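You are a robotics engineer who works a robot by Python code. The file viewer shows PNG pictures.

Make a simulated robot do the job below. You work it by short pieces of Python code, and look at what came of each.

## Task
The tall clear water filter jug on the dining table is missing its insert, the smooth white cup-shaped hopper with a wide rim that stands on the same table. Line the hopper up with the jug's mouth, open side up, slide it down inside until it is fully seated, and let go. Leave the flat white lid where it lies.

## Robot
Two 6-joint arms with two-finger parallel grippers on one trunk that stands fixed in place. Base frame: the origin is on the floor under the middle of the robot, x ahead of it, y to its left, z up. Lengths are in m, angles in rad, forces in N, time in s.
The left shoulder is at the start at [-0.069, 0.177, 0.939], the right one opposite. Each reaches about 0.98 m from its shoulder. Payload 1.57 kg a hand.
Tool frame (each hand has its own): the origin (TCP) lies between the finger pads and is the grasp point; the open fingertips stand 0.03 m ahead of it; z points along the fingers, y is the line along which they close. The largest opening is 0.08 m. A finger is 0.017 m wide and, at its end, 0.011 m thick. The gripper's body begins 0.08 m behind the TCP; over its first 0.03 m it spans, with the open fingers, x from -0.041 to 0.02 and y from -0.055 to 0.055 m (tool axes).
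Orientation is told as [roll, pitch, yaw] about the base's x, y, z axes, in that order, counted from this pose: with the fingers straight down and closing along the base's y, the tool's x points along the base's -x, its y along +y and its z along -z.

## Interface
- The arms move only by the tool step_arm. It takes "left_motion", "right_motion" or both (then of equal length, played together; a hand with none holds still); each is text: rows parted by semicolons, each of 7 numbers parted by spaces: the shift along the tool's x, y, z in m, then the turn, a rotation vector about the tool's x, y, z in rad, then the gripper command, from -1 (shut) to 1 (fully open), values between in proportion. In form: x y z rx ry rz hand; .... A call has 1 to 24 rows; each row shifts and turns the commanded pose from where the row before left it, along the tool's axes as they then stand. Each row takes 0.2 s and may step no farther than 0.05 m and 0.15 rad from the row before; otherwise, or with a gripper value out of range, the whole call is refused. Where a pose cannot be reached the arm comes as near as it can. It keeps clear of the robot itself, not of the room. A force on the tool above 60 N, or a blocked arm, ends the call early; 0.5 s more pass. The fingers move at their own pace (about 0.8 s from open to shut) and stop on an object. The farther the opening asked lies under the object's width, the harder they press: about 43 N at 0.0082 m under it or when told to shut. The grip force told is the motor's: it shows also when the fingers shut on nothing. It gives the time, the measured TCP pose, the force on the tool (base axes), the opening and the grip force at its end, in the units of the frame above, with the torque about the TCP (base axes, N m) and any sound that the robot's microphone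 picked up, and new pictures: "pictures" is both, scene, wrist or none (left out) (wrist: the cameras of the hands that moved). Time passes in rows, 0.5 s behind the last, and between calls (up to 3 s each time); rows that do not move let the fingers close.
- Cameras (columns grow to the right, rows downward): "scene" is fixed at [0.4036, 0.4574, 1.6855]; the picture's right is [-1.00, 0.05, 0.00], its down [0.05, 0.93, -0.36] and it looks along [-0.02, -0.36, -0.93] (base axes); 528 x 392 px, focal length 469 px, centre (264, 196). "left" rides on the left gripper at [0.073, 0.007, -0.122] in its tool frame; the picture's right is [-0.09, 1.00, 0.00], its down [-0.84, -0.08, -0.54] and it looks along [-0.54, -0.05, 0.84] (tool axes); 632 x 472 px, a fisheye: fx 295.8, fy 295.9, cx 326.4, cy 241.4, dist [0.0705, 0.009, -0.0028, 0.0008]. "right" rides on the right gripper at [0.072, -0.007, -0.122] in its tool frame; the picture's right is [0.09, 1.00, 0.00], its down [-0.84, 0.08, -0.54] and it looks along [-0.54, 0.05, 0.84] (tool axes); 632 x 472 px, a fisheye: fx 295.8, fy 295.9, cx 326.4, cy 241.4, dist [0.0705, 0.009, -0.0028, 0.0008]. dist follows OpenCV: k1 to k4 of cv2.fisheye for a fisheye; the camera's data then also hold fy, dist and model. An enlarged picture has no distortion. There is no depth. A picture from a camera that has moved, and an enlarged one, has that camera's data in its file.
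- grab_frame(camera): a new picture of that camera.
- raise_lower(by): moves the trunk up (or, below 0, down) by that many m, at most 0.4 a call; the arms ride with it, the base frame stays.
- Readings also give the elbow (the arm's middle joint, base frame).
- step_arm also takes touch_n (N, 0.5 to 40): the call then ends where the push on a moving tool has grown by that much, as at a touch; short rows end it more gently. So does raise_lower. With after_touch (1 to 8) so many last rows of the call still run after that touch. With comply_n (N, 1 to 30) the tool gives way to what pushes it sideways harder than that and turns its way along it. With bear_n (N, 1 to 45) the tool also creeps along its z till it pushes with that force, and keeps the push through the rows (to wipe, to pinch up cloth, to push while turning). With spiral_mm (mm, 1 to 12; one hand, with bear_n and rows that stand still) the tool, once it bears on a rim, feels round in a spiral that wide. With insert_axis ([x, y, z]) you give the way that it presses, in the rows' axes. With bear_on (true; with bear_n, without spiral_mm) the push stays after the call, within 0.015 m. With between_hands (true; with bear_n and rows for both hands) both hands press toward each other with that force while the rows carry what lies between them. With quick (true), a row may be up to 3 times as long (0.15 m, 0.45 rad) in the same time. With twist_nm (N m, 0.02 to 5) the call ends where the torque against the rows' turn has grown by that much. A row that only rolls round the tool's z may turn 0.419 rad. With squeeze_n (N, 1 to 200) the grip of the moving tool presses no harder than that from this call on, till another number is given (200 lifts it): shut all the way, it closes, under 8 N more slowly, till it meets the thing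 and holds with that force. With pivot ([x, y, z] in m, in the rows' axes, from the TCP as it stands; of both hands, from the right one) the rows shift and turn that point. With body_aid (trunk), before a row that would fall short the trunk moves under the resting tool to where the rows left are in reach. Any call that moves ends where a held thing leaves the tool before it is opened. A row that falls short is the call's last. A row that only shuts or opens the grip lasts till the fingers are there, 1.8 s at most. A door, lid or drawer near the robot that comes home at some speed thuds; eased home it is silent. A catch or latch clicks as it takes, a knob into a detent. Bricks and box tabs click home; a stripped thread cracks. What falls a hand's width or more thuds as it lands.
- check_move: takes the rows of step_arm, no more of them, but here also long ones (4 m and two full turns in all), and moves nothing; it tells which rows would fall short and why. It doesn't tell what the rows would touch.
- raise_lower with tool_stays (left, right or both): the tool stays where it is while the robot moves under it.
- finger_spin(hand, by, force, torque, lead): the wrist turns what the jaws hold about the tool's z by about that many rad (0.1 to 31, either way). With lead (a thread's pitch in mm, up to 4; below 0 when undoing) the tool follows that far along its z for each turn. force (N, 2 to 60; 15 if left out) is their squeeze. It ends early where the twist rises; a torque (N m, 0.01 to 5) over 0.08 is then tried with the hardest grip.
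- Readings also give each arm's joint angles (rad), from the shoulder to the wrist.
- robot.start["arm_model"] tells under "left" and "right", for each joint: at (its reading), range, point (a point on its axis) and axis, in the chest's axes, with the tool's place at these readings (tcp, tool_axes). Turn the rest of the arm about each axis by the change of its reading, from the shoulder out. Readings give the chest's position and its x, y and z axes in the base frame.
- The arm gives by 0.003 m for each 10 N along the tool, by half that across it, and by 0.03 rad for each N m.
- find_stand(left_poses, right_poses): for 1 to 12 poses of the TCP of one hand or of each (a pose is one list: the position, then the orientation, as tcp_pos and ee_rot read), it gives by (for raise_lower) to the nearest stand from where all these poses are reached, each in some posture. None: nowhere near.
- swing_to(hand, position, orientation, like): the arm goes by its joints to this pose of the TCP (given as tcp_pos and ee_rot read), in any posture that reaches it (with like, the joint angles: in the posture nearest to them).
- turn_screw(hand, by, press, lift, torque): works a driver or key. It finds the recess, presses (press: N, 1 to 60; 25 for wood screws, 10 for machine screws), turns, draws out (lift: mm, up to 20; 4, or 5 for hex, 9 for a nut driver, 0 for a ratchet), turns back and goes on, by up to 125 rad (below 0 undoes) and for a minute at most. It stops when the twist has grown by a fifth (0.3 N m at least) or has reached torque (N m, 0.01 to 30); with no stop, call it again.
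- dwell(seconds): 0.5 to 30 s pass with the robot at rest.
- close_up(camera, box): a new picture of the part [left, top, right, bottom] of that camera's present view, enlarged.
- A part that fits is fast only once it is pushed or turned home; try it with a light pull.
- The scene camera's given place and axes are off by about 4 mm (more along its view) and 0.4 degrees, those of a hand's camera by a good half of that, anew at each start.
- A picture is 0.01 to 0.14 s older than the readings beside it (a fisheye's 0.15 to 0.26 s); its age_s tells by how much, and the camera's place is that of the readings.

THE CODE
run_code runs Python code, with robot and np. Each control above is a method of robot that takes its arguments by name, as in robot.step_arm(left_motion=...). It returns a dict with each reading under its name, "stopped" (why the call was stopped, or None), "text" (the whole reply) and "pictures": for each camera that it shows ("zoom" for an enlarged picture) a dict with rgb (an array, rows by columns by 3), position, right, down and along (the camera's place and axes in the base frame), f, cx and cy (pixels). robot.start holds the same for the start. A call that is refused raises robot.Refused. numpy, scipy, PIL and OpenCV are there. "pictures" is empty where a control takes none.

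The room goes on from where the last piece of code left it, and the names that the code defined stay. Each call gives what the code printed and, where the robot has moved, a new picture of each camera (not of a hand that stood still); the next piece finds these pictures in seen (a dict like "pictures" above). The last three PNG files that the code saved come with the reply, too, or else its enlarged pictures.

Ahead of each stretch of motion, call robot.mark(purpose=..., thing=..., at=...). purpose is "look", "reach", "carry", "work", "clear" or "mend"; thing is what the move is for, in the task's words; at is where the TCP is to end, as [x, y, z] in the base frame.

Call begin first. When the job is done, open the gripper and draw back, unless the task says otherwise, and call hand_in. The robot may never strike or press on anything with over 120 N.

Request:
begin()

```text
The code runs in /workdir/runs/start0.
t: 0.0
left_tcp_pos: [0.368, 0.3387, 0.972]
left_ee_rot: [0.0, 0.001, -0.001]
left_wrist_force: [0.6, 0.1, 0.3]
left_wrist_torque: [0.03, 0.01, -0.01]
left_width: 0.08
left_grip_force: 0.1
left_joint angles: [0.396, 0.007, 0.0, 1.632, 0.068, 1.41, -0.401]
left_elbow: [-0.0057, 0.1796, 1.2782]
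right_tcp_pos: [0.3506, -0.003, 1.0252]
right_ee_rot: [0.0, 0.001, 0.0]
right_wrist_force: [0.4, -0.2, -0.7]
right_wrist_torque: [0.03, 0.03, 0.03]
right_width: 0.0799
right_grip_force: 0.1
right_joint angles: [-0.449, -0.047, 0.0, 1.473, -0.077, 1.414, 0.454]
right_elbow: [-0.024, -0.1818, 1.2802]
trunk travel left (down, up): [-0.223, 0.104]
chest position: [-0.098, 0.0005, 0.9449]
chest axes: [[0.9849, 0.0, -0.1731], [0.0, 1.0, 0.0], [0.1731, 0.0, 0.9849]]
at 0 s; pictures: scene, right, left
```

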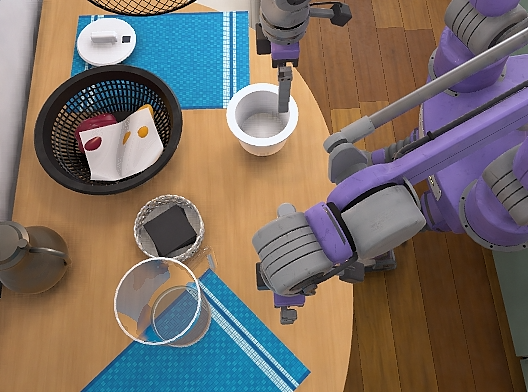

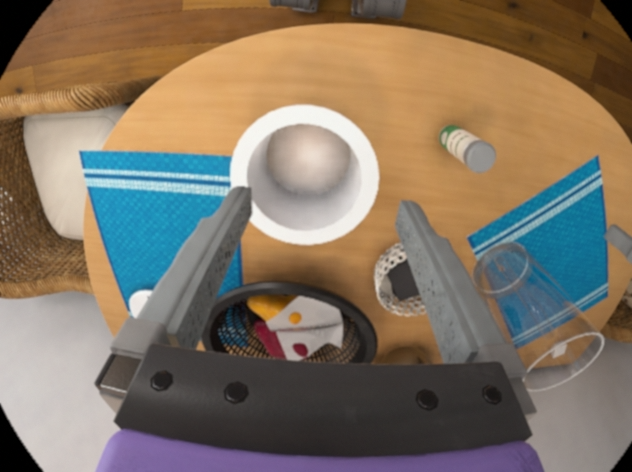

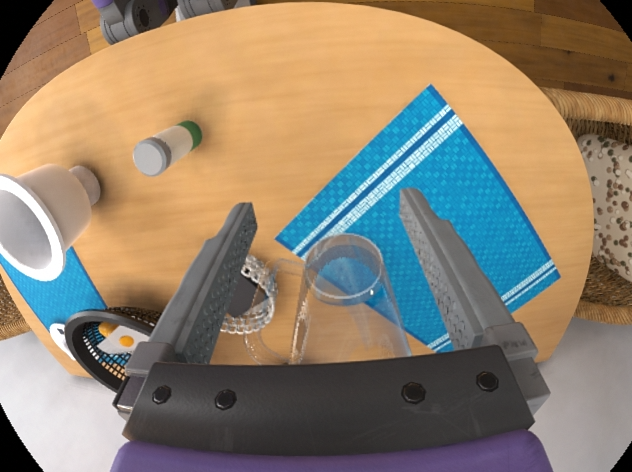

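```python
print(robot.start.keys())
for k,v in robot.start['pictures'].items():
    print(k,{a:b for a,b in v.items() if a!='rgb'})
print(robot.start['arm_model'])
z1=robot.close_up(camera='scene',box=[210,70,320,170])
z2=robot.close_up(camera='scene',box=[100,230,240,360])
print(z1['text']);
for z in (z1,z2):
    print({a:(b if a!='rgb' else b.shape) for a,b in z['pictures']['zoom'].items()})
```

```text
dict_keys(['stopped', 'text', 't', 'left_tcp_pos', 'left_ee_rot', 'left_wrist_force', 'left_wrist_torque', 'left_width', 'left_grip_force', 'left_joint angles', 'left_elbow', 'right_tcp_pos', 'right_ee_rot', 'right_wrist_force', 'right_wrist_torque', 'right_width', 'right_grip_force', 'right_joint angles', 'right_elbow', 'trunk travel left (down, up)', 'chest position', 'chest axes', 'pictures', 'arm_model'])
scene {'position': array([0.4036, 0.4574, 1.6855]), 'right': array([-0.9988,  0.0485,  0.    ]), 'down': array([ 0.0452,  0.9314, -0.3611]), 'along': array([-0.0175, -0.3606, -0.9325]), 'f': 468.7, 'cx': 264.0, 'cy': 196.0, 'age_s': 0.036}
right {'position': array([ 0.2788, -0.0109,  1.1473]), 'right': array([-9.280e-02,  9.956e-01,  6.000e-04]), 'down': array([0.8366, 0.0777, 0.5423]), 'along': array([ 0.5399,  0.0508, -0.8402]), 'f': 295.8, 'cx': 326.4, 'cy': 241.4, 'fy': 295.9, 'dist': array([ 0.0705,  0.009 , -0.0028,  0.0008]), 'model': 'fisheye', 'age_s': 0.212}
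left {'position': array([0.295 , 0.3447, 1.0917]), 'right': array([ 9.240e-02,  9.958e-01, -2.000e-04]), 'down': array([ 0.8367, -0.0776,  0.5421]), 'along': array([ 0.5397, -0.0503, -0.8404]), 'f': 295.8, 'cx': 326.4, 'cy': 241.4, 'fy': 295.9, 'dist': array([ 0.0705,  0.009 , -0.0028,  0.0008]), 'model': 'fisheye', 'age_s': 0.215}
{'left': {'at': [0.39689, 0.00716, 0.0, 1.63136, 0.06772, 1.4104, -0.4023], 'range': [[-2.25147, 2.25147], [-0.90757, 1.46608], [0.0, 0.0], [0.48869, 2.9147], [-2.86234, 2.86234], [-2.00713, 2.00713], [-3.00197, 3.00197]], 'point': [[0.03, 0.1766, -0.1619], [0.03, 0.1766, 0.0], [0.0307, 0.1768, 0.103], [0.0322, 0.1775, 0.3432], [0.3239, 0.2997, 0.324], [0.4161, 0.3384, 0.324], [0.4274, 0.3384, 0.26]], 'axis': [[0.0, 0.0, 1.0], [0.0, 0.0, 0.0], [0.0, 0.0, 0.0], [0.0, 0.0, 0.0], [-0.9223, -0.3866, 0.0], [-0.3857, 0.9201, -0.0676], [-0.1731, -0.0002, 0.9849]], 'slides': [False, False, False, False, False, False, False], 'tcp': [0.4542, 0.3384, 0.1073], 'tool_axes': [[-0.9849, -0.0001, -0.1731], [-0.0001, 1.0, 0.0002], [0.1731, 0.0002, -0.9849]]}, 'right': {'at': [-0.44855, -0.04643, 0.0, 1.47271, -0.07592, 1.41424, 0.45448], 'range': [[-2.25147, 2.25147], [-0.90757, 1.46608], [0.0, 0.0], [0.48869, 2.9147], [-2.86234, 2.86234], [-2.00713, 2.00713], [-3.00197, 3.00197]], 'point': [[0.03, -0.1766, -0.1619], [0.03, -0.1766, 0.0], [0.0257, -0.1786, 0.1028], [0.0156, -0.1835, 0.3428], [0.2997, -0.0467, 0.3738], [0.3898, -0.0034, 0.3738], [0.4011, -0.0034, 0.3098]], 'axis': [[0.0, 0.0, -1.0], [0.0, 0.0, 0.0], [0.0, 0.0, 0.0], [0.0, 0.0, 0.0], [0.9011, 0.4337, 0.0], [-0.4325, 0.8985, -0.0759], [0.1731, 0.0001, -0.9849]], 'slides': [False, False, False, False, False, False, False], 'tcp': [0.4279, -0.0034, 0.1572], 'tool_axes': [[-0.9849, 0.0, -0.1731], [0.0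, 1.0, 0.0001], [0.1731, 0.0001, -0.9849]]}}
3.92 times; it has an f, cx and cy of its own
{'position': array([0.4036, 0.4574, 1.6855]), 'right': array([-0.9988,  0.0485,  0.    ]), 'down': array([ 0.0452,  0.9314, -0.3611]), 'along': array([-0.0175, -0.3606, -0.9325]), 'f': 1837.3, 'cx': 260.1, 'cy': 493.9, 'age_s': 0.036, 'rgb': (392, 528, 3)}
{'position': array([0.4036, 0.4574, 1.6855]), 'right': array([-0.9988,  0.0485,  0.    ]), 'down': array([ 0.0452,  0.9314, -0.3611]), 'along': array([-0.0175, -0.3606, -0.9325]), 'f': 1413.3, 'cx': 547.4, 'cy': -102.5, 'age_s': 0.036, 'rgb': (392, 528, 3)}
at 0 s; pictures: 002_zoom.png, 003_zoom.png
```

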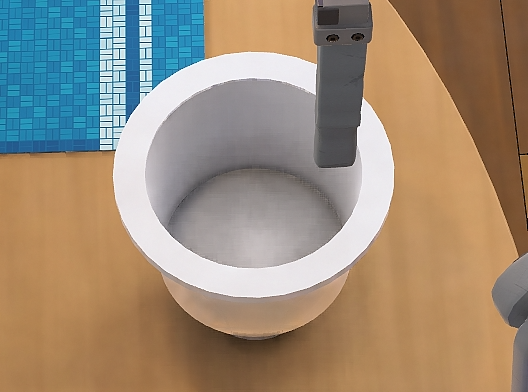

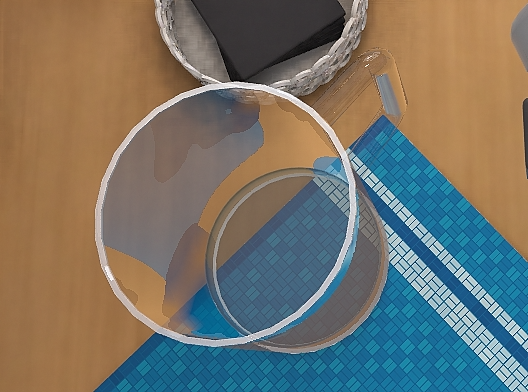

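```python
from PIL import Image
import cv2
def cu(cam,box,name):
    z=robot.close_up(camera=cam,box=box)['pictures']['zoom']
    Image.fromarray(z['rgb']).resize((z['rgb'].shape[1]*2,z['rgb'].shape[0]*2),Image.LANCZOS).save(name+'.png')
    print(name,{a:(b if a!='rgb' else b.shape) for a,b in z.items()})
    return z
zs_h=z1['pictures']['zoom']; zs_j=z2['pictures']['zoom']
zr_h=cu('right',[210,90,400,260],'zr_h')
zr_j=cu('right',[450,220,630,410],'zr_j')
zl_h=cu('left',[0,140,130,300],'zl_h')
```

```text
zr_h {'position': array([ 0.2788, -0.0109,  1.1473]), 'right': array([-9.280e-02,  9.956e-01,  6.000e-04]), 'down': array([0.8366, 0.0777, 0.5423]), 'along': array([ 0.5399,  0.0508, -0.8402]), 'f': 885.2, 'cx': 390.9, 'cy': 541.0, 'age_s': 0.212, 'rgb': (632, 632, 3)}
zr_j {'position': array([ 0.2788, -0.0109,  1.1473]), 'right': array([-9.280e-02,  9.956e-01,  6.000e-04]), 'down': array([0.8366, 0.0777, 0.5423]), 'along': array([ 0.5399,  0.0508, -0.8402]), 'f': 534.6, 'cx': -234.7, 'cy': 102.2, 'age_s': 0.212, 'rgb': (632, 632, 3)}
zl_h {'position': array([0.295 , 0.3447, 1.0917]), 'right': array([ 9.240e-02,  9.958e-01, -2.000e-04]), 'down': array([ 0.8367, -0.0776,  0.5421]), 'along': array([ 0.5397, -0.0503, -0.8404]), 'f': 659.2, 'cx': 1127.8, 'cy': 392.9, 'age_s': 0.215, 'rgb': (632, 632, 3)}
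at 0 s; pictures: zr_h.png, zr_j.png, zl_h.png
```

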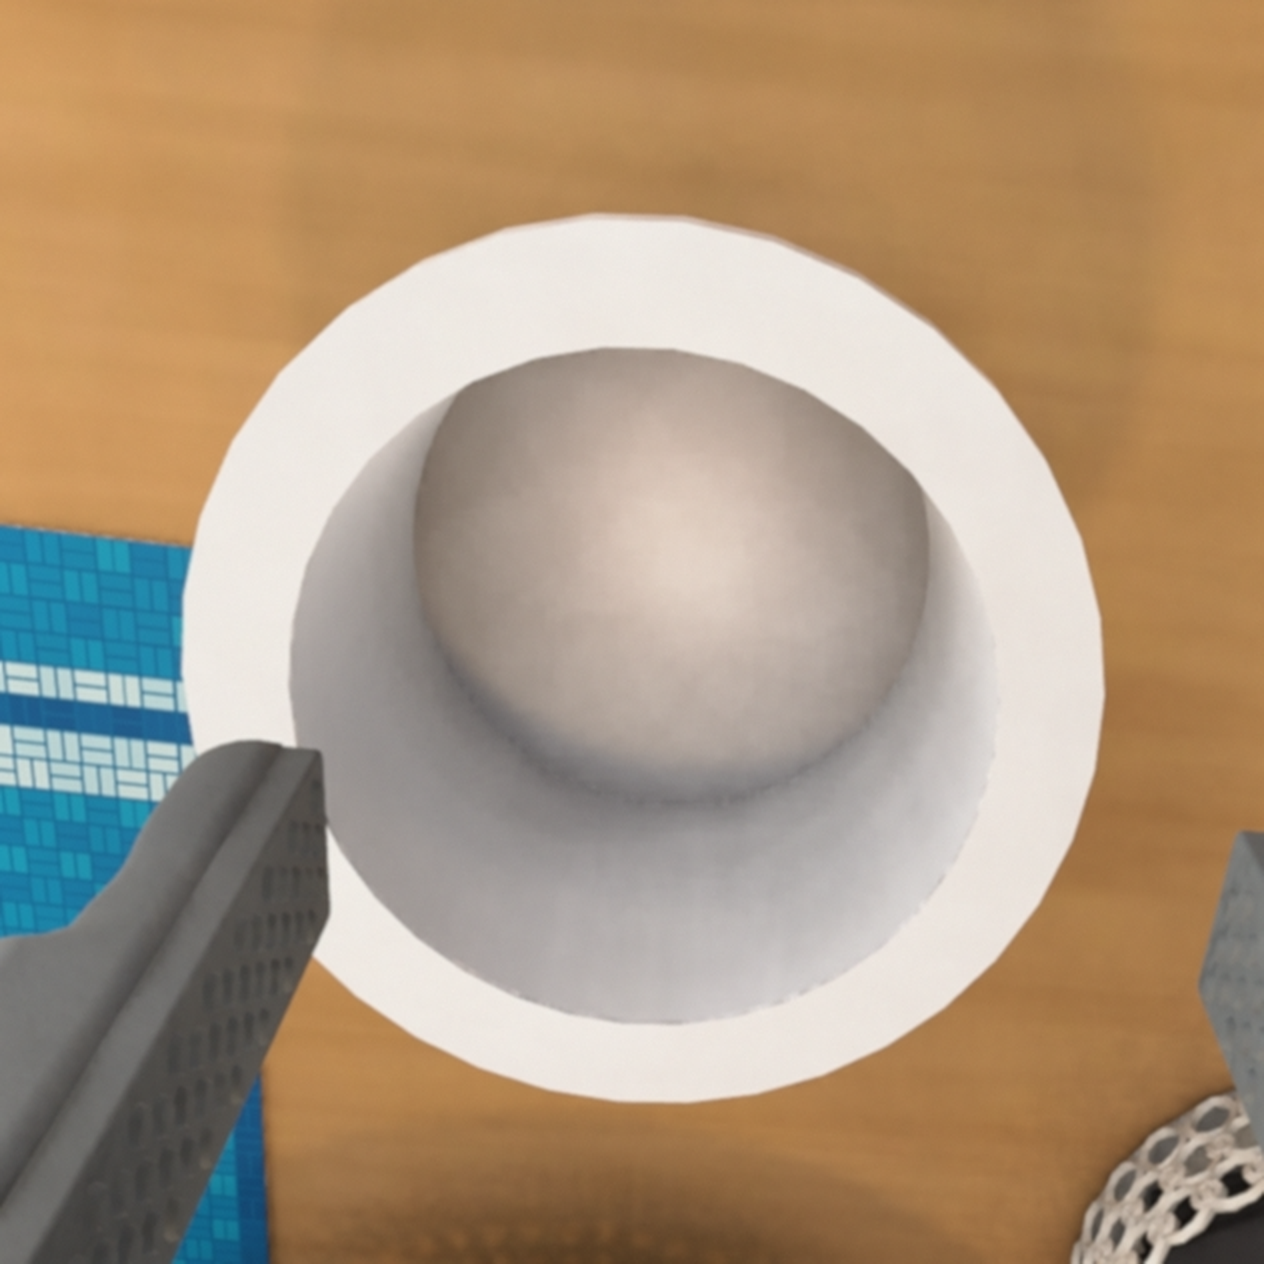

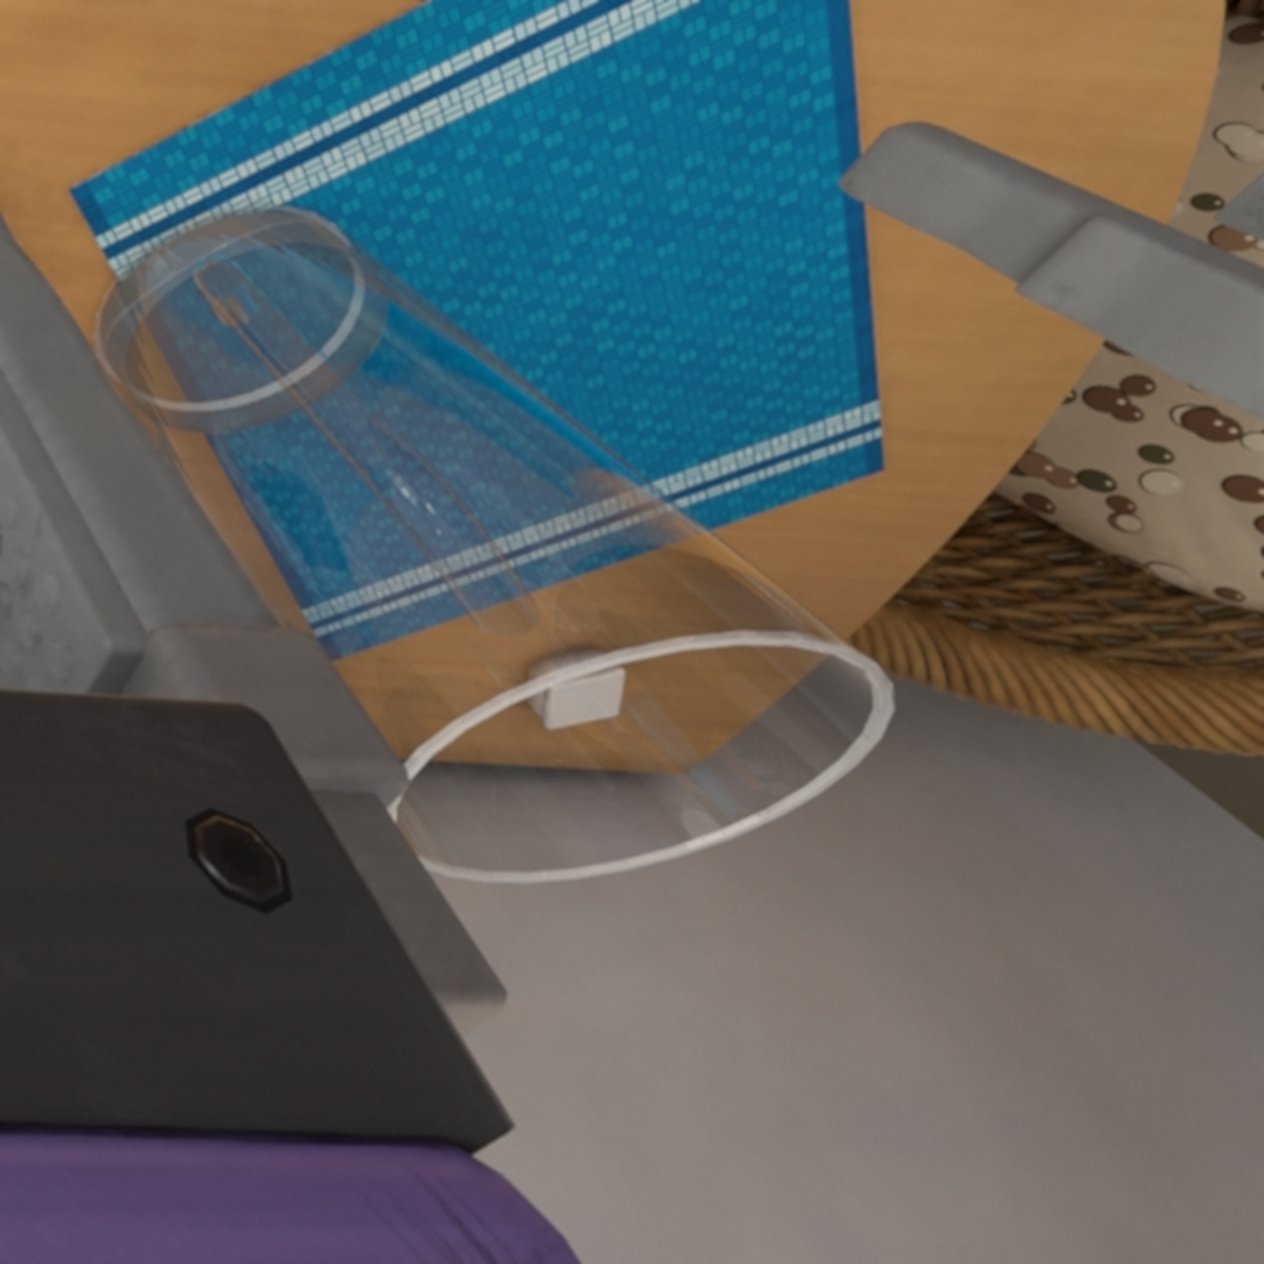

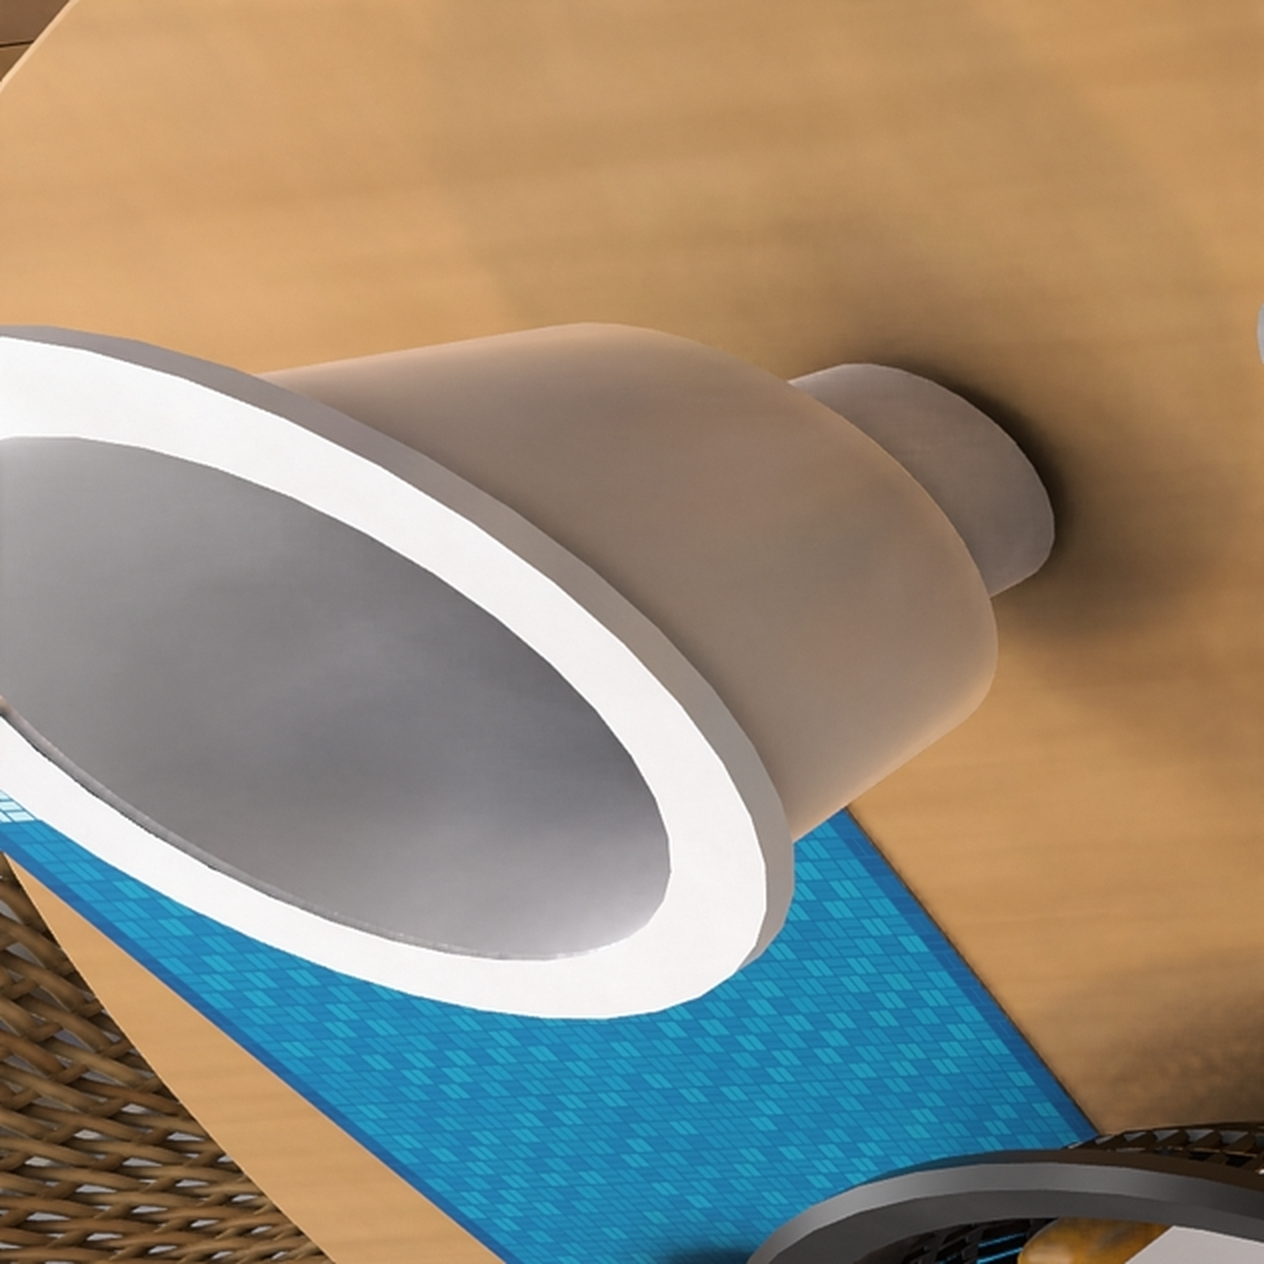

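```python
from scipy.optimize import least_squares
from scipy.spatial.transform import Rotation as Rot
def ray(c,u,v):
    if c.get('model')=='fisheye':
        K=np.array([[c['f'],0,c['cx']],[0,c['fy'],c['cy']],[0,0,1]])
        p=cv2.fisheye.undistortPoints(np.array([[[u,v]]],float),K,np.array(c['dist']))[0,0]
        x,y=p
    else:
        x=(u-c['cx'])/c['f']; y=(v-c['cy'])/c['f']
    d=c['along']+x*c['right']+y*c['down']
    return d/np.linalg.norm(d)
def onz(c,u,v,z):
    d=ray(c,u,v); return c['position']+d*(z-c['position'][2])/d[2]
def proj(c,P):
    P=np.atleast_2d(P)-c['position']
    X=np.c_[P@c['right'],P@c['down'],P@c['along']]
    if c.get('model')=='fisheye':
        r=np.hypot(X[:,0],X[:,1]); th=np.arctan2(r,X[:,2]); k=c['dist']
        td=th*(1+k[0]*th**2+k[1]*th**4+k[2]*th**6+k[3]*th**8)
        return np.c_[c['cx']+c['f']*td*X[:,0]/r,c['cy']+c['fy']*td*X[:,1]/r]
    return np.c_[c['cx']+c['f']*X[:,0]/X[:,2],c['cy']+c['f']*X[:,1]/X[:,2]]
def circfit(P):
    A=np.c_[2*P[:,0],2*P[:,1],np.ones(len(P))]; b=(P[:,:2]**2).sum(1)
    s=np.linalg.lstsq(A,b,rcond=None)[0]; r=np.sqrt(s[2]+s[0]**2+s[1]**2)
    return s[0],s[1],r,np.std(np.hypot(P[:,0]-s[0],P[:,1]-s[1])-r)
def tri(obs):
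    A=np.zeros((3,3));b=np.zeros(3)
    for c,u,v in obs:
        d=ray(c,u,v);M=np.eye(3)-np.outer(d,d);A+=M;b+=M@c['position']
    P=np.linalg.solve(A,b)
    return P,[np.linalg.norm(np.cross(P-c['position'],ray(c,u,v))) for c,u,v in obs]
ho={'s':(zs_h,np.array([(113,175),(124,123),(160,80),(215,55),(255,51),(300,58),(375,113),(394,175),(382,228),(345,268),(300,290),(255,297),(210,292),(165,272),(128,232)])),
'r':(zr_h,np.array([(182,650),(198,520),(277,378),(420,262),(595,214),(775,242),(932,328),(1047,463),(1101,618),(1096,770),(997,962),(820,1077),(690,1102),(547,1089),(417,1035)])/2),
'l':(zl_h,np.array([(0,336),(150,365),(300,424),(470,525),(620,645),(735,793),(766,900),(740,970),(660,1012),(590,1018),(400,990),(250,935),(100,862)])/2)}
for z in (0.87,0.88,0.89,0.9,0.91,0.92):
    print(z,[ (k,np.round(circfit(np.array([onz(c,u,v,z) for u,v in p])),4)) for k,(c,p) in ho.items()])
jo={'s':(zs_j,np.array([(95,220),(105,165),(135,120),(185,90),(240,82),(290,96),(330,130),(354,178),(357,225),(340,280),(305,320),(260,341),(210,346),(160,331),(120,298),(100,260)])),
'r':(zr_j,np.array([(410,758),(480,703),(560,668),(650,642),(740,630),(820,637),(875,665),(895,700),(880,745),(820,795),(740,836),(640,868),(530,882),(450,877)])/2)}
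for z in (0.95,0.96,0.97,0.98,0.99,1.0,1.01):
    print(z,[ (k,np.round(circfit(np.array([onz(c,u,v,z) for u,v in p])),4)) for k,(c,p) in jo.items()])
S=robot.start['pictures']
print('mat corner',tri([(zs_j,385,114),(zr_j,35,94.5),(S['left'],275,239)]))
```

```text
0.87 [('s', array([ 0.3834, -0.0349,  0.0724,  0.0004])), ('r', array([ 3.887e-01, -2.290e-02,  7.530e-02,  2.000e-04])), ('l', array([ 0.3895, -0.0447,  0.0755,  0.0006]))]
0.88 [('s', array([ 0.3836, -0.0289,  0.0715,  0.0004])), ('r', array([ 3.848e-01, -2.250e-02,  7.260e-02,  2.000e-04])), ('l', array([ 0.3852, -0.0272,  0.0721,  0.0005]))]
0.89 [('s', array([ 0.3839, -0.0228,  0.0706,  0.0004])), ('r', array([ 3.808e-01, -2.200e-02,  6.990e-02,  2.000e-04])), ('l', array([ 0.381 , -0.0096,  0.0687,  0.0005]))]
0.9 [('s', array([ 0.3841, -0.0168,  0.0697,  0.0004])), ('r', array([ 3.768e-01, -2.160e-02,  6.720e-02,  2.000e-04])), ('l', array([0.3767, 0.008 , 0.0653, 0.0005]))]
0.91 [('s', array([ 0.3844, -0.0108,  0.0688,  0.0004])), ('r', array([ 3.729e-01, -2.120e-02,  6.450e-02,  2.000e-04])), ('l', array([0.3724, 0.0255, 0.0619, 0.0005]))]
0.92 [('s', array([ 0.3846, -0.0047,  0.0679,  0.0004])), ('r', array([ 3.689e-01, -2.070e-02,  6.170e-02,  2.000e-04])), ('l', array([0.3682, 0.0431, 0.0585, 0.0004]))]
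0.95 [('s', array([0.5629, 0.3371, 0.0676, 0.0013])), ('r', array([0.5966, 0.3855, 0.0759, 0.0011]))]
0.96 [('s', array([0.5608, 0.3387, 0.0667, 0.0013])), ('r', array([0.5805, 0.3654, 0.072 , 0.001 ]))]
0.97 [('s', array([0.5586, 0.3403, 0.0658, 0.0013])), ('r', array([0.5644, 0.3453, 0.0682, 0.001 ]))]
0.98 [('s', array([0.5564, 0.342 , 0.0649, 0.0013])), ('r', array([0.5483, 0.3252, 0.0643, 0.0009]))]
0.99 [('s', array([0.5543, 0.3436, 0.0639, 0.0013])), ('r', array([0.5322, 0.3051, 0.0605, 0.0009]))]
1.0 [('s', array([0.5521, 0.3452, 0.063 , 0.0013])), ('r', array([0.5161, 0.2851, 0.0566, 0.0008]))]
1.01 [('s', array([0.5499, 0.3469, 0.0621, 0.0012])), ('r', array([0.4999, 0.265 , 0.0528, 0.0008]))]
mat corner (array([0.50405458, 0.24925595, 0.74895839]), [np.float64(0.004051526363531648), np.float64(0.0011140213531724858), np.float64(0.004508339858453814)])
at 0 s; pictures: none, as the robot has not moved
```

```python
zs_j2=cu('scene',[105,250,215,350],'zs_j2')
zl_j=cu('left',[230,220,430,370],'zl_j')
zr_j2=cu('right',[515,320,615,400],'zr_j2')
```

```text
zs_j2 {'position': array([0.4036, 0.4574, 1.6855]), 'right': array([-0.9988,  0.0485,  0.    ]), 'down': array([ 0.0452,  0.9314, -0.3611]), 'along': array([-0.0175, -0.3606, -0.9325]), 'f': 1837.3, 'cx': 671.7, 'cy': -211.7, 'age_s': 0.036, 'rgb': (392, 528, 3)}
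zl_j {'position': array([0.295 , 0.3447, 1.0917]), 'right': array([ 9.240e-02,  9.958e-01, -2.000e-04]), 'down': array([ 0.8367, -0.0776,  0.5421]), 'along': array([ 0.5397, -0.0503, -0.8404]), 'f': 859.9, 'cx': 303.7, 'cy': 144.5, 'age_s': 0.215, 'rgb': (632, 632, 3)}
zr_j2 {'position': array([ 0.2788, -0.0109,  1.1473]), 'right': array([-9.280e-02,  9.956e-01,  6.000e-04]), 'down': array([0.8366, 0.0777, 0.5423]), 'along': array([ 0.5399,  0.0508, -0.8402]), 'f': 871.6, 'cx': -635.7, 'cy': -164.7, 'age_s': 0.212, 'rgb': (632, 632, 3)}
at 0 s; pictures: zs_j2.png, zl_j.png, zr_j2.png
```

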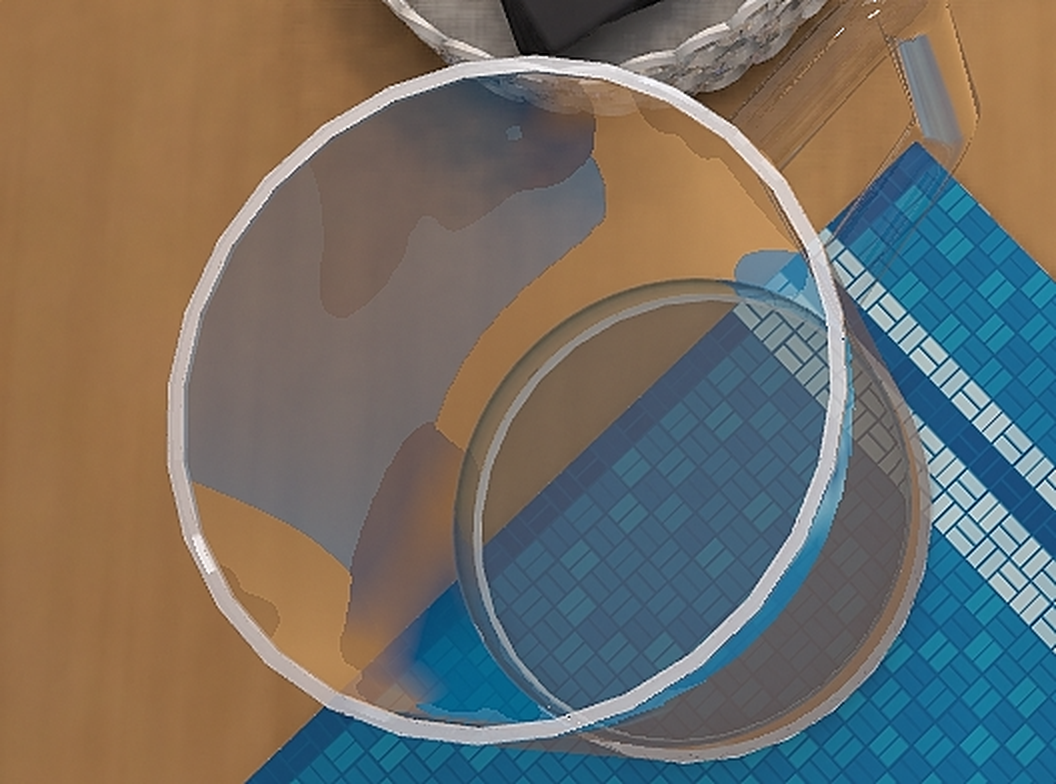

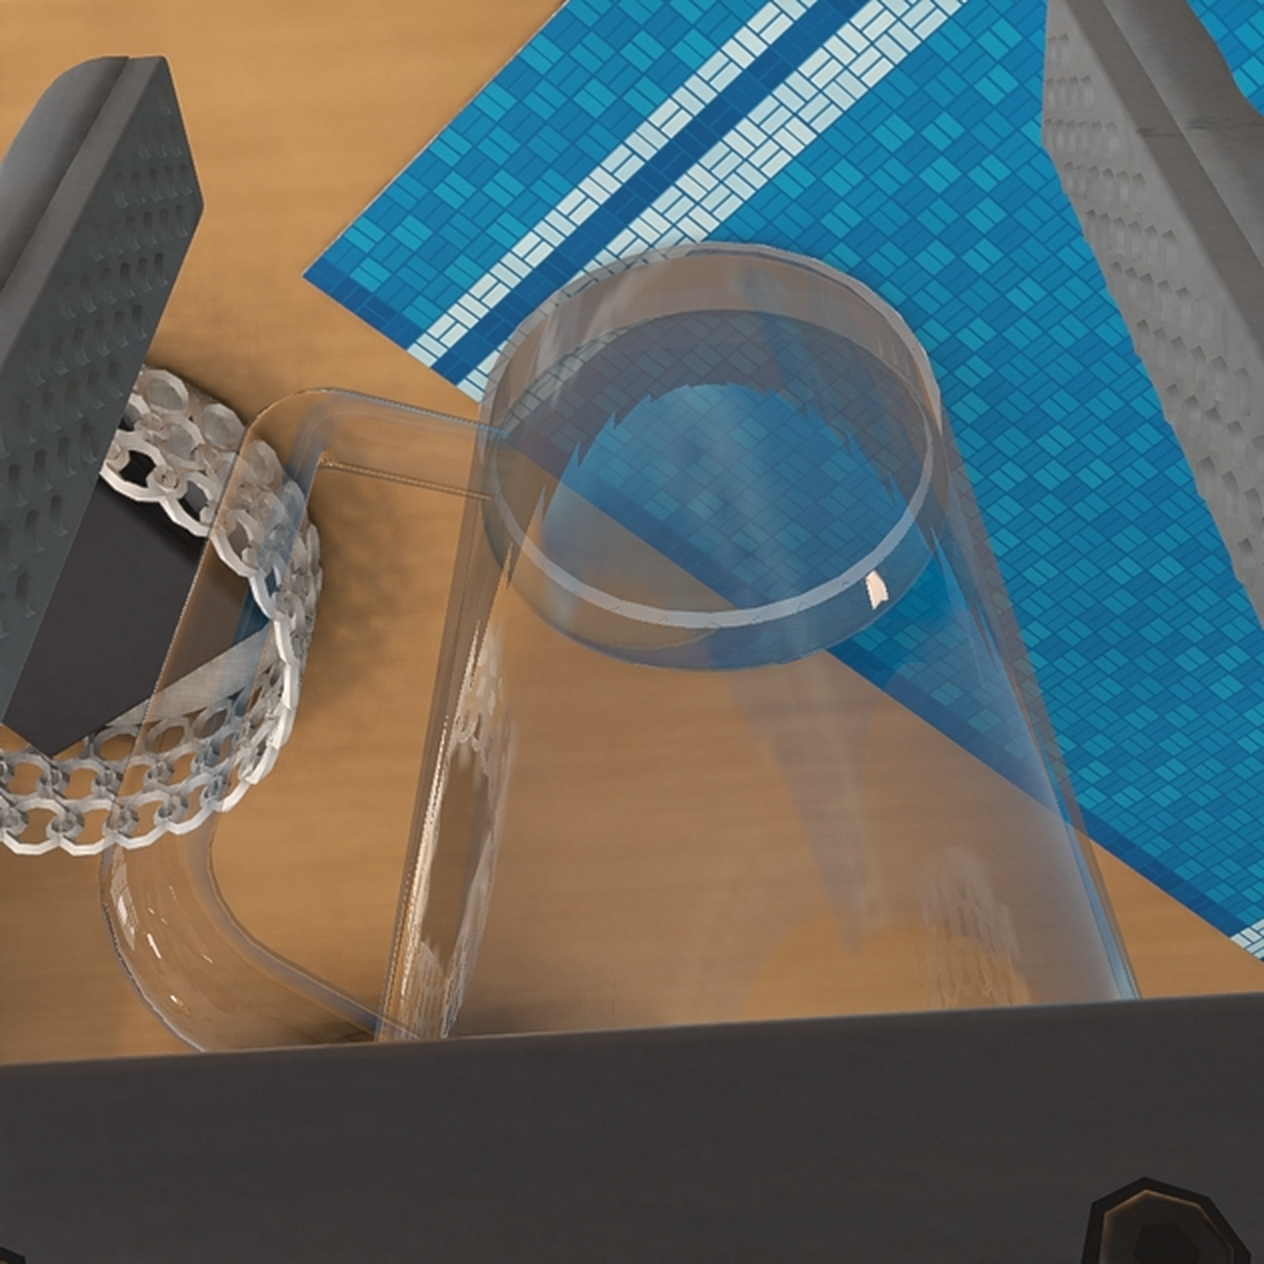

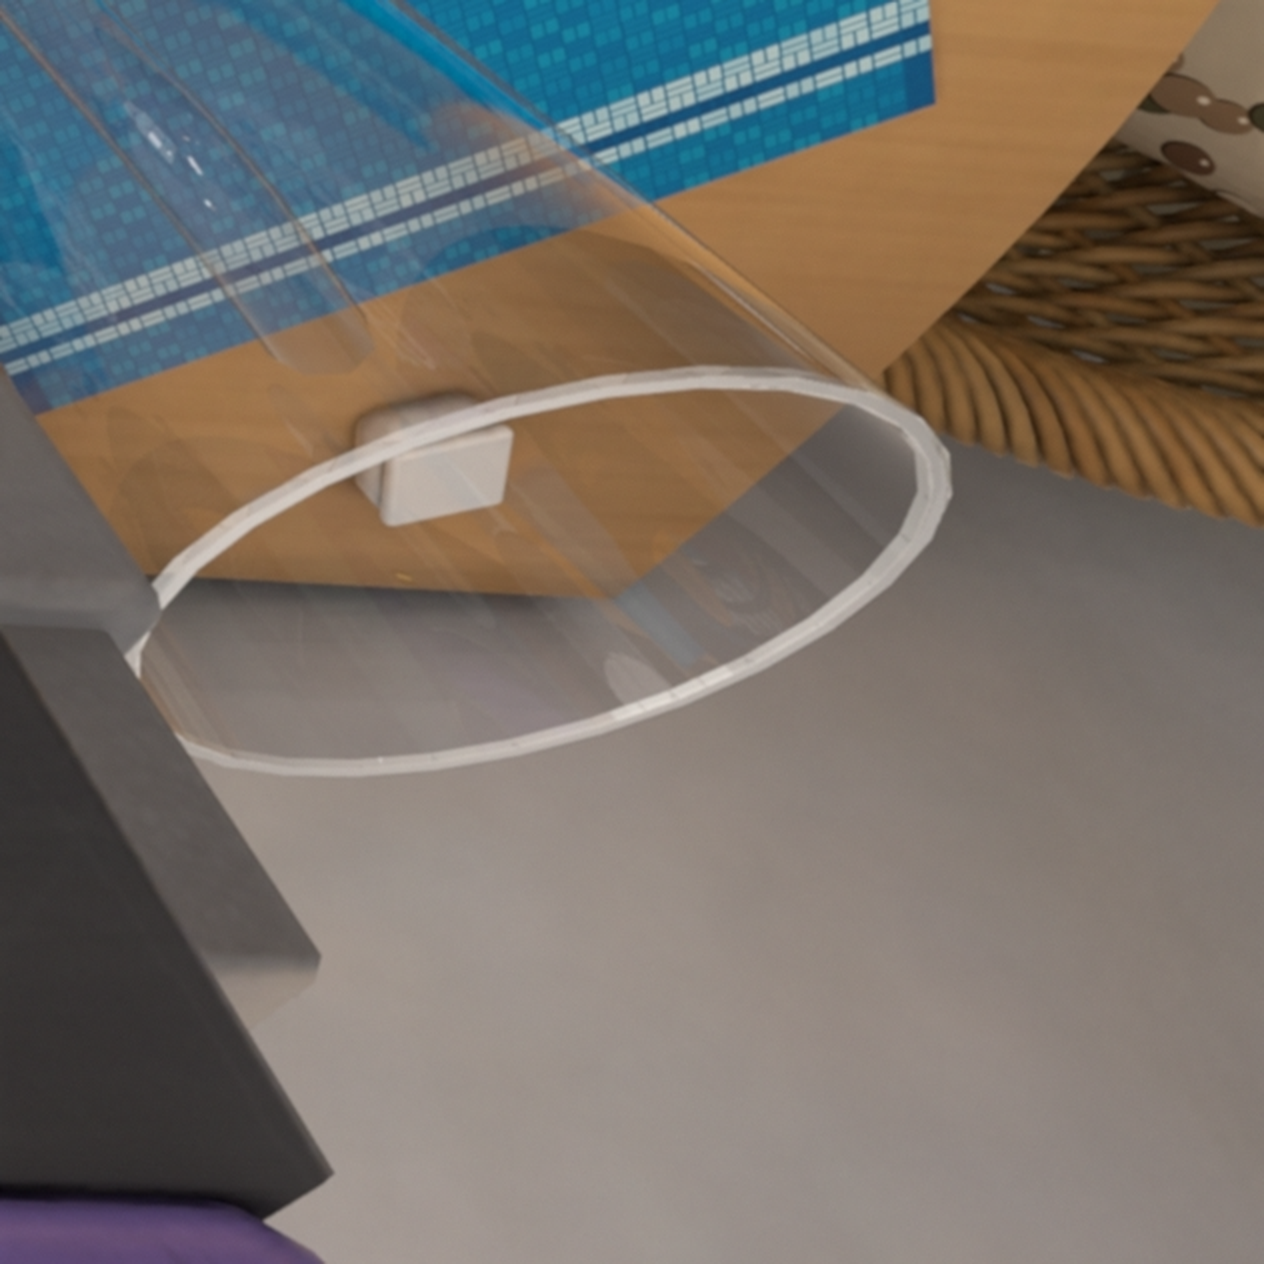

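```python
from scipy.ndimage import map_coordinates, gaussian_filter1d
def ortho(c,cx,cy,z,half=0.1,n=800):
    g=np.linspace(half,-half,n)
    X,Y=np.meshgrid(g,g,indexing='ij')  # up = +x, left = +y
    P=np.c_[cx+X.ravel(),cy+Y.ravel(),np.full(n*n,z)]
    uv=proj(c,P).astype(np.float32)-0.5
    return cv2.remap(c['rgb'],uv[:,0].reshape(n,n),uv[:,1].reshape(n,n),cv2.INTER_CUBIC)
def edges(c,cx,cy,z,r0,r1,sign,angs=None,ch='min'):
    im=c['rgb'].astype(float); g=im.min(2) if ch=='min' else im.mean(2)
    out=[]
    rs=np.arange(r0,r1,0.0001)
    for a in (np.radians(np.arange(0,360,3)) if angs is None else angs):
        P=np.c_[cx+rs*np.cos(a),cy+rs*np.sin(a),np.full(len(rs),z)]
        uv=proj(c,P)-0.5
        if (uv<1).any() or (uv[:,0]>g.shape[1]-2).any() or (uv[:,1]>g.shape[0]-2).any(): continue
        v=map_coordinates(g,[uv[:,1],uv[:,0]],order=1)
        d=gaussian_filter1d(v,3,order=1)*sign
        i=np.argmax(d); out.append([*P[i],d[i],*(uv[i]+0.5)])
    return np.array(out)
def ellfit(P):
    x0,y0,r,_=circfit(P)
    def res(p):
        a=np.arctan2(P[:,1]-p[1],P[:,0]-p[0]); return np.hypot(P[:,0]-p[0],P[:,1]-p[1])-(p[2]+p[3]*np.cos(2*a)+p[4]*np.sin(2*a))
    s=least_squares(res,[x0,y0,r,0,0],loss='cauchy',f_scale=0.0003,x_scale=0.001)
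    p=s.x; e=np.hypot(p[3],p[4])
    return dict(c=np.round(p[:2],4),a=round(p[2]+e,4),b=round(p[2]-e,4),ang=round(np.degrees(np.arctan2(p[4],p[3])/2),1),mad=round(np.median(abs(res(p))),5),n=len(P))
print('jug out s',ellfit(edges(zs_j2,0.558,0.341,0.972,0.058,0.072,-1)))
print('jug in s',ellfit(edges(zs_j2,0.558,0.341,0.972,0.056,0.070,1)))
print('jug out r',ellfit(edges(zr_j2,0.561,0.341,0.972,0.058,0.074,-1)))
print('jug in r',ellfit(edges(zr_j2,0.561,0.341,0.972,0.054,0.070,1)))
for k,c,cc in (('s',zs_h,(0.3837,-0.027)),('r',zr_h,(0.3836,-0.0223)),('l',zl_h,(0.384,-0.022))):
    print('hop out',k,ellfit(edges(c,*cc,0.883,0.066,0.077,-1)))
    print('hop in',k,ellfit(edges(c,*cc,0.883,0.048,0.062,1)))
Image.fromarray(np.vstack([np.hstack([ortho(zs_j2,0.559,0.341,0.972,n=600),ortho(zr_j2,0.559,0.341,0.972,n=600)]),np.hstack([ortho(zs_h,0.384,-0.022,0.883,n=600),ortho(zr_h,0.384,-0.022,0.883,n=600)])])).save('o.png')
```

```text
jug out s {'c': array([0.5585, 0.3405]), 'a': np.float64(0.065), 'b': np.float64(0.0649), 'ang': np.float64(82.9), 'mad': np.float64(0.00012), 'n': 115}
jug in s {'c': array([0.5585, 0.3405]), 'a': np.float64(0.0619), 'b': np.float64(0.0617), 'ang': np.float64(-70.9), 'mad': np.float64(0.0001), 'n': 120}
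jug out r {'c': array([0.5609, 0.3414]), 'a': np.float64(0.0676), 'b': np.float64(0.066), 'ang': np.float64(58.1), 'mad': np.float64(0.0002), 'n': 120}
jug in r {'c': array([0.5604, 0.3409]), 'a': np.float64(0.0615), 'b': np.float64(0.0595), 'ang': np.float64(-40.9), 'mad': np.float64(0.00018), 'n': 120}
hop out s {'c': array([ 0.3833, -0.0268]), 'a': np.float64(0.071), 'b': np.float64(0.0706), 'ang': np.float64(68.6), 'mad': np.float64(8e-05), 'n': 120}
hop in s {'c': array([ 0.3833, -0.0268]), 'a': np.float64(0.055), 'b': np.float64(0.0545), 'ang': np.float64(65.4), 'mad': np.float64(0.00011), 'n': 120}
hop out r {'c': array([ 0.3836, -0.0224]), 'a': np.float64(0.0718), 'b': np.float64(0.0716), 'ang': np.float64(9.4), 'mad': np.float64(0.0001), 'n': 120}
hop in r {'c': array([ 0.3837, -0.0225]), 'a': np.float64(0.0553), 'b': np.float64(0.0553), 'ang': np.float64(66.5), 'mad': np.float64(8e-05), 'n': 120}
hop out l {'c': array([ 0.3842, -0.0215]), 'a': np.float64(0.071), 'b': np.float64(0.0709), 'ang': np.float64(2.1), 'mad': np.float64(7e-05), 'n': 81}
hop in l {'c': array([ 0.3841, -0.0215]), 'a': np.float64(0.0549), 'b': np.float64(0.0548), 'ang': np.float64(-17.0), 'mad': np.float64(8e-05), 'n': 88}
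at 0 s; pictures: o.png
```

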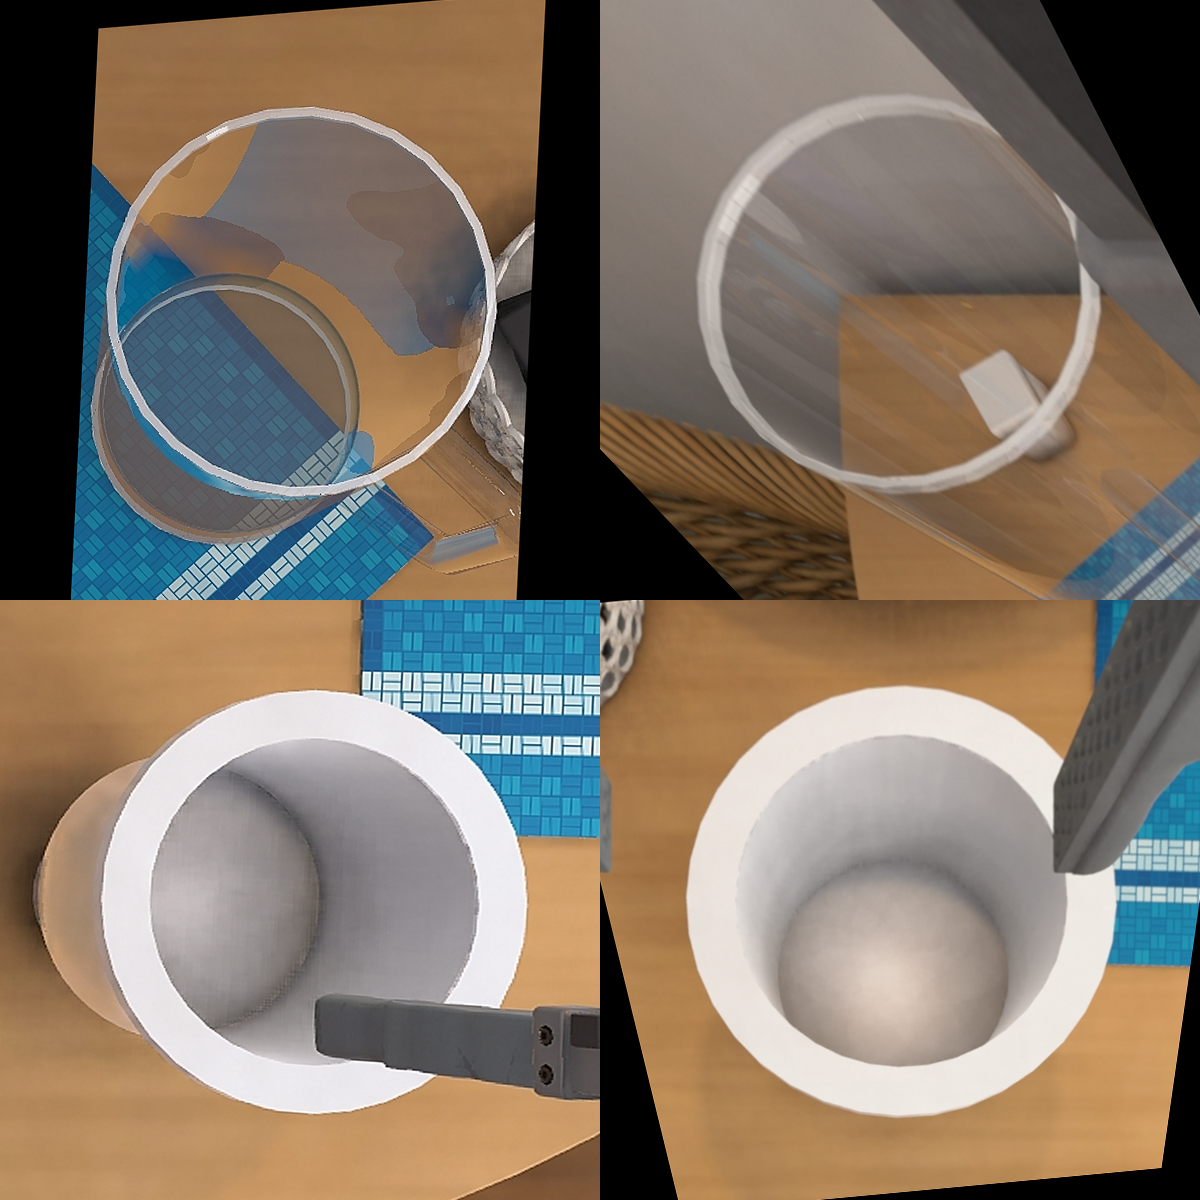

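```python
bb=np.array([(600,323),(700,342),(790,382),(900,465),(970,555),(997,640),(988,692)])/2
ft=np.array([(865,363),(930,380),(1000,428),(1045,485),(1055,530),(1044,562)])/2
fl=np.array([(50,328),(260,375),(450,458),(600,573),(700,673),(775,790),(794,870)])/2
for nm,p,zz in (('body',bb,np.arange(0.775,0.81,0.005)),('foot',ft,np.arange(0.735,0.765,0.005)),('flange',fl,np.arange(0.875,0.882,0.001))):
    for z in zz:
        P=np.array([onz(zl_h,u,v,z) for u,v in p]); r=np.hypot(P[:,0]-0.3841,P[:,1]+0.0215)
        print(nm,round(z,3),np.round(r,4))
# inner floor
fb=np.array([(440,425),(414,520),(430,620),(500,725),(660,805),(800,775),(900,670),(930,550)])/2
for z in np.arange(0.78,0.81,0.005):
    print('floor',round(z,3),np.round(circfit(np.array([onz(zr_h,u,v,z) for u,v in fb])),4))
print('shaker top',tri([(S['left'],150,157),(S['right'],481,157)]))
H=np.array([0.3838,-0.0222]);J=np.array([0.5595,0.341])
for hand in ('left','right'):
  for yaw in (-90,-60,-30,0,30,60,90):
    for sgn in (1,-1):
        a=np.radians(yaw); d=sgn*0.063*np.array([-np.sin(a),np.cos(a)])
        poses=[[*(H+d),0.89,0,0,a],[*(H+d),1.05,0,0,a],[*(J+d),1.14,0,0,a],[*(J+d),0.975,0,0,a]]
        r=robot.find_stand(**{hand+'_poses':[[float(x) for x in p] for p in poses]})
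        print(hand,yaw,sgn,np.round(d,3),r['text'][:150])
```

```text
body 0.775 [0.0552 0.0433 0.0336 0.0248 0.0284 0.0409 0.0522]
body 0.78 [0.0533 0.0437 0.0364 0.0302 0.0326 0.0418 0.0508]
body 0.785 [0.052  0.0449 0.0398 0.0357 0.0371 0.0435 0.0502]
body 0.79 [0.0515 0.0468 0.0437 0.0412 0.042  0.0459 0.0504]
body 0.795 [0.0517 0.0494 0.048  0.0468 0.047  0.0488 0.0512]
body 0.8 [0.0526 0.0525 0.0525 0.0523 0.0521 0.0523 0.0528]
body 0.805 [0.0543 0.056  0.0573 0.0578 0.0574 0.0561 0.055 ]
body 0.81 [0.0565 0.06   0.0622 0.0634 0.0627 0.0603 0.0578]
foot 0.735 [0.0305 0.0222 0.0152 0.0179 0.0241 0.0306]
foot 0.74 [0.0296 0.0241 0.0201 0.0219 0.0254 0.0297]
foot 0.745 [0.0297 0.027  0.0251 0.0262 0.0277 0.0298]
foot 0.75 [0.0307 0.0304 0.0301 0.0308 0.0307 0.0308]
foot 0.755 [0.0326 0.0343 0.0351 0.0355 0.0343 0.0326]
foot 0.76 [0.0352 0.0385 0.0402 0.0404 0.0382 0.0352]
foot 0.765 [0.0384 0.0429 0.0452 0.0452 0.0424 0.0384]
flange 0.875 [0.0699 0.0698 0.071  0.0688 0.0683 0.0685 0.0693]
flange 0.876 [0.0703 0.0707 0.0723 0.0702 0.0697 0.0697 0.07  ]
flange 0.877 [0.0707 0.0716 0.0736 0.0716 0.0711 0.0708 0.0708]
flange 0.878 [0.0711 0.0726 0.0749 0.073  0.0725 0.072  0.0716]
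flange 0.879 [0.0715 0.0736 0.0761 0.0744 0.0739 0.0731 0.0725]
flange 0.88 [0.072  0.0746 0.0774 0.0758 0.0753 0.0743 0.0733]
flange 0.881 [0.0726 0.0756 0.0787 0.0773 0.0767 0.0755 0.0742]
flange 0.882 [0.0731 0.0767 0.08   0.0787 0.0781 0.0767 0.0751]
floor 0.78 [ 0.3897 -0.023   0.0533  0.0005]
floor 0.785 [ 0.3882 -0.0228  0.0526  0.0005]
floor 0.79 [ 0.3867 -0.0226  0.0519  0.0005]
floor 0.795 [ 0.3852 -0.0225  0.0511  0.0005]
floor 0.8 [ 0.3837 -0.0223  0.0504  0.0005]
floor 0.805 [ 0.3822 -0.0221  0.0497  0.0005]
floor 0.81 [ 0.3807 -0.022   0.049   0.0004]
shaker top (array([0.34666805, 0.1718092 , 0.83970822]), [np.float64(8.589377864254634e-05), np.float64(8.589377864265916e-05)])
left -90 1 [0.063 0.   ] by: None
left -90 -1 [-0.063 -0.   ] by: None
left -60 1 [0.055 0.032] by: None
left -60 -1 [-0.055 -0.032] by: None
left -30 1 [0.031 0.055] by: None
left -30 -1 [-0.031 -0.055] by: None
left 0 1 [-0.     0.063] by: None
left 0 -1 [ 0.    -0.063] by: None
left 30 1 [-0.031  0.055] by: None
left 30 -1 [ 0.031 -0.055] by: None
left 60 1 [-0.055  0.032] by: None
left 60 -1 [ 0.055 -0.032] by: None
left 90 1 [-0.063  0.   ] by: None
left 90 -1 [ 0.063 -0.   ] by: None
right -90 1 [0.063 0.   ] by: None
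right -90 -1 [-0.063 -0.   ] by: None
right -60 1 [0.055 0.032] by: None
right -60 -1 [-0.055 -0.032] by: None
right -30 1 [0.031 0.055] by: None
right -30 -1 [-0.031 -0.055] by: None
right 0 1 [-0.     0.063] by: None
right 0 -1 [ 0.    -0.063] by: None
right 30 1 [-0.031  0.055] by: None
right 30 -1 [ 0.031 -0.055] by: None
right 60 1 [-0.055  0.032] by: None
right 60 -1 [ 0.055 -0.032] by: None
right 90 1 [-0.063  0.   ] by: None
right 90 -1 [ 0.063 -0.   ] by: None
at 0 s; pictures: scene
```

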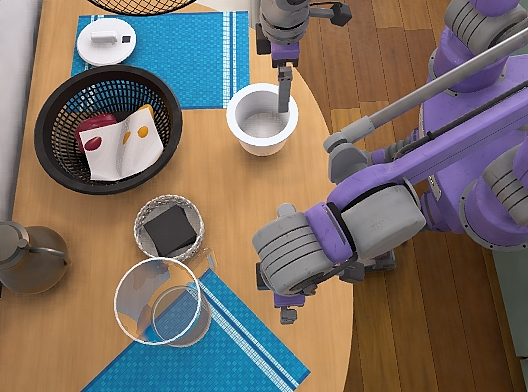

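```python
import time
def fs(hand,*poses):
    return robot.find_stand(**{hand+'_poses':[[float(x) for x in p] for p in poses]})['by']
t=time.time()
for hand in ('left','right'):
  for yaw,sgn in ((0,-1),(0,1),(-60,-1),(-90,-1),(90,1)):
        a=np.radians(yaw); d=sgn*0.063*np.array([-np.sin(a),np.cos(a)])
        poses=[[*(H+d),0.89,0,0,a],[*(H+d),1.05,0,0,a],[*(J+d),1.14,0,0,a],[*(J+d),1.10,0,0,a],[*(J+d),1.05,0,0,a],[*(J+d),0.975,0,0,a]]
        print(hand,yaw,sgn,np.round(d,3),[fs(hand,p) for p in poses])
print(time.time()-t)
```

```text
left 0 -1 [ 0.    -0.063] [None, None, 0.1, 0.1, 0.1, 0.1]
left 0 1 [-0.     0.063] [None, None, 0.1, 0.1, 0.1, 0.1]
left -60 -1 [-0.055 -0.032] [0.1, None, 0.1, 0.1, 0.1, 0.1]
left -90 -1 [-0.063 -0.   ] [0.1, None, 0.1, 0.1, 0.1, 0.1]
left 90 1 [-0.063  0.   ] [0.1, None, 0.1, 0.1, 0.1, 0.1]
right 0 -1 [ 0.    -0.063] [0.0, 0.0, None, None, None, None]
right 0 1 [-0.     0.063] [0.0, 0.0, None, None, None, None]
right -60 -1 [-0.055 -0.032] [0.0, 0.0, None, None, None, None]
right -90 -1 [-0.063 -0.   ] [0.0, 0.0, None, None, None, None]
right 90 1 [-0.063  0.   ] [0.0, 0.0, None, None, None, None]
12.726741075515747
at 0 s; pictures: scene
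```

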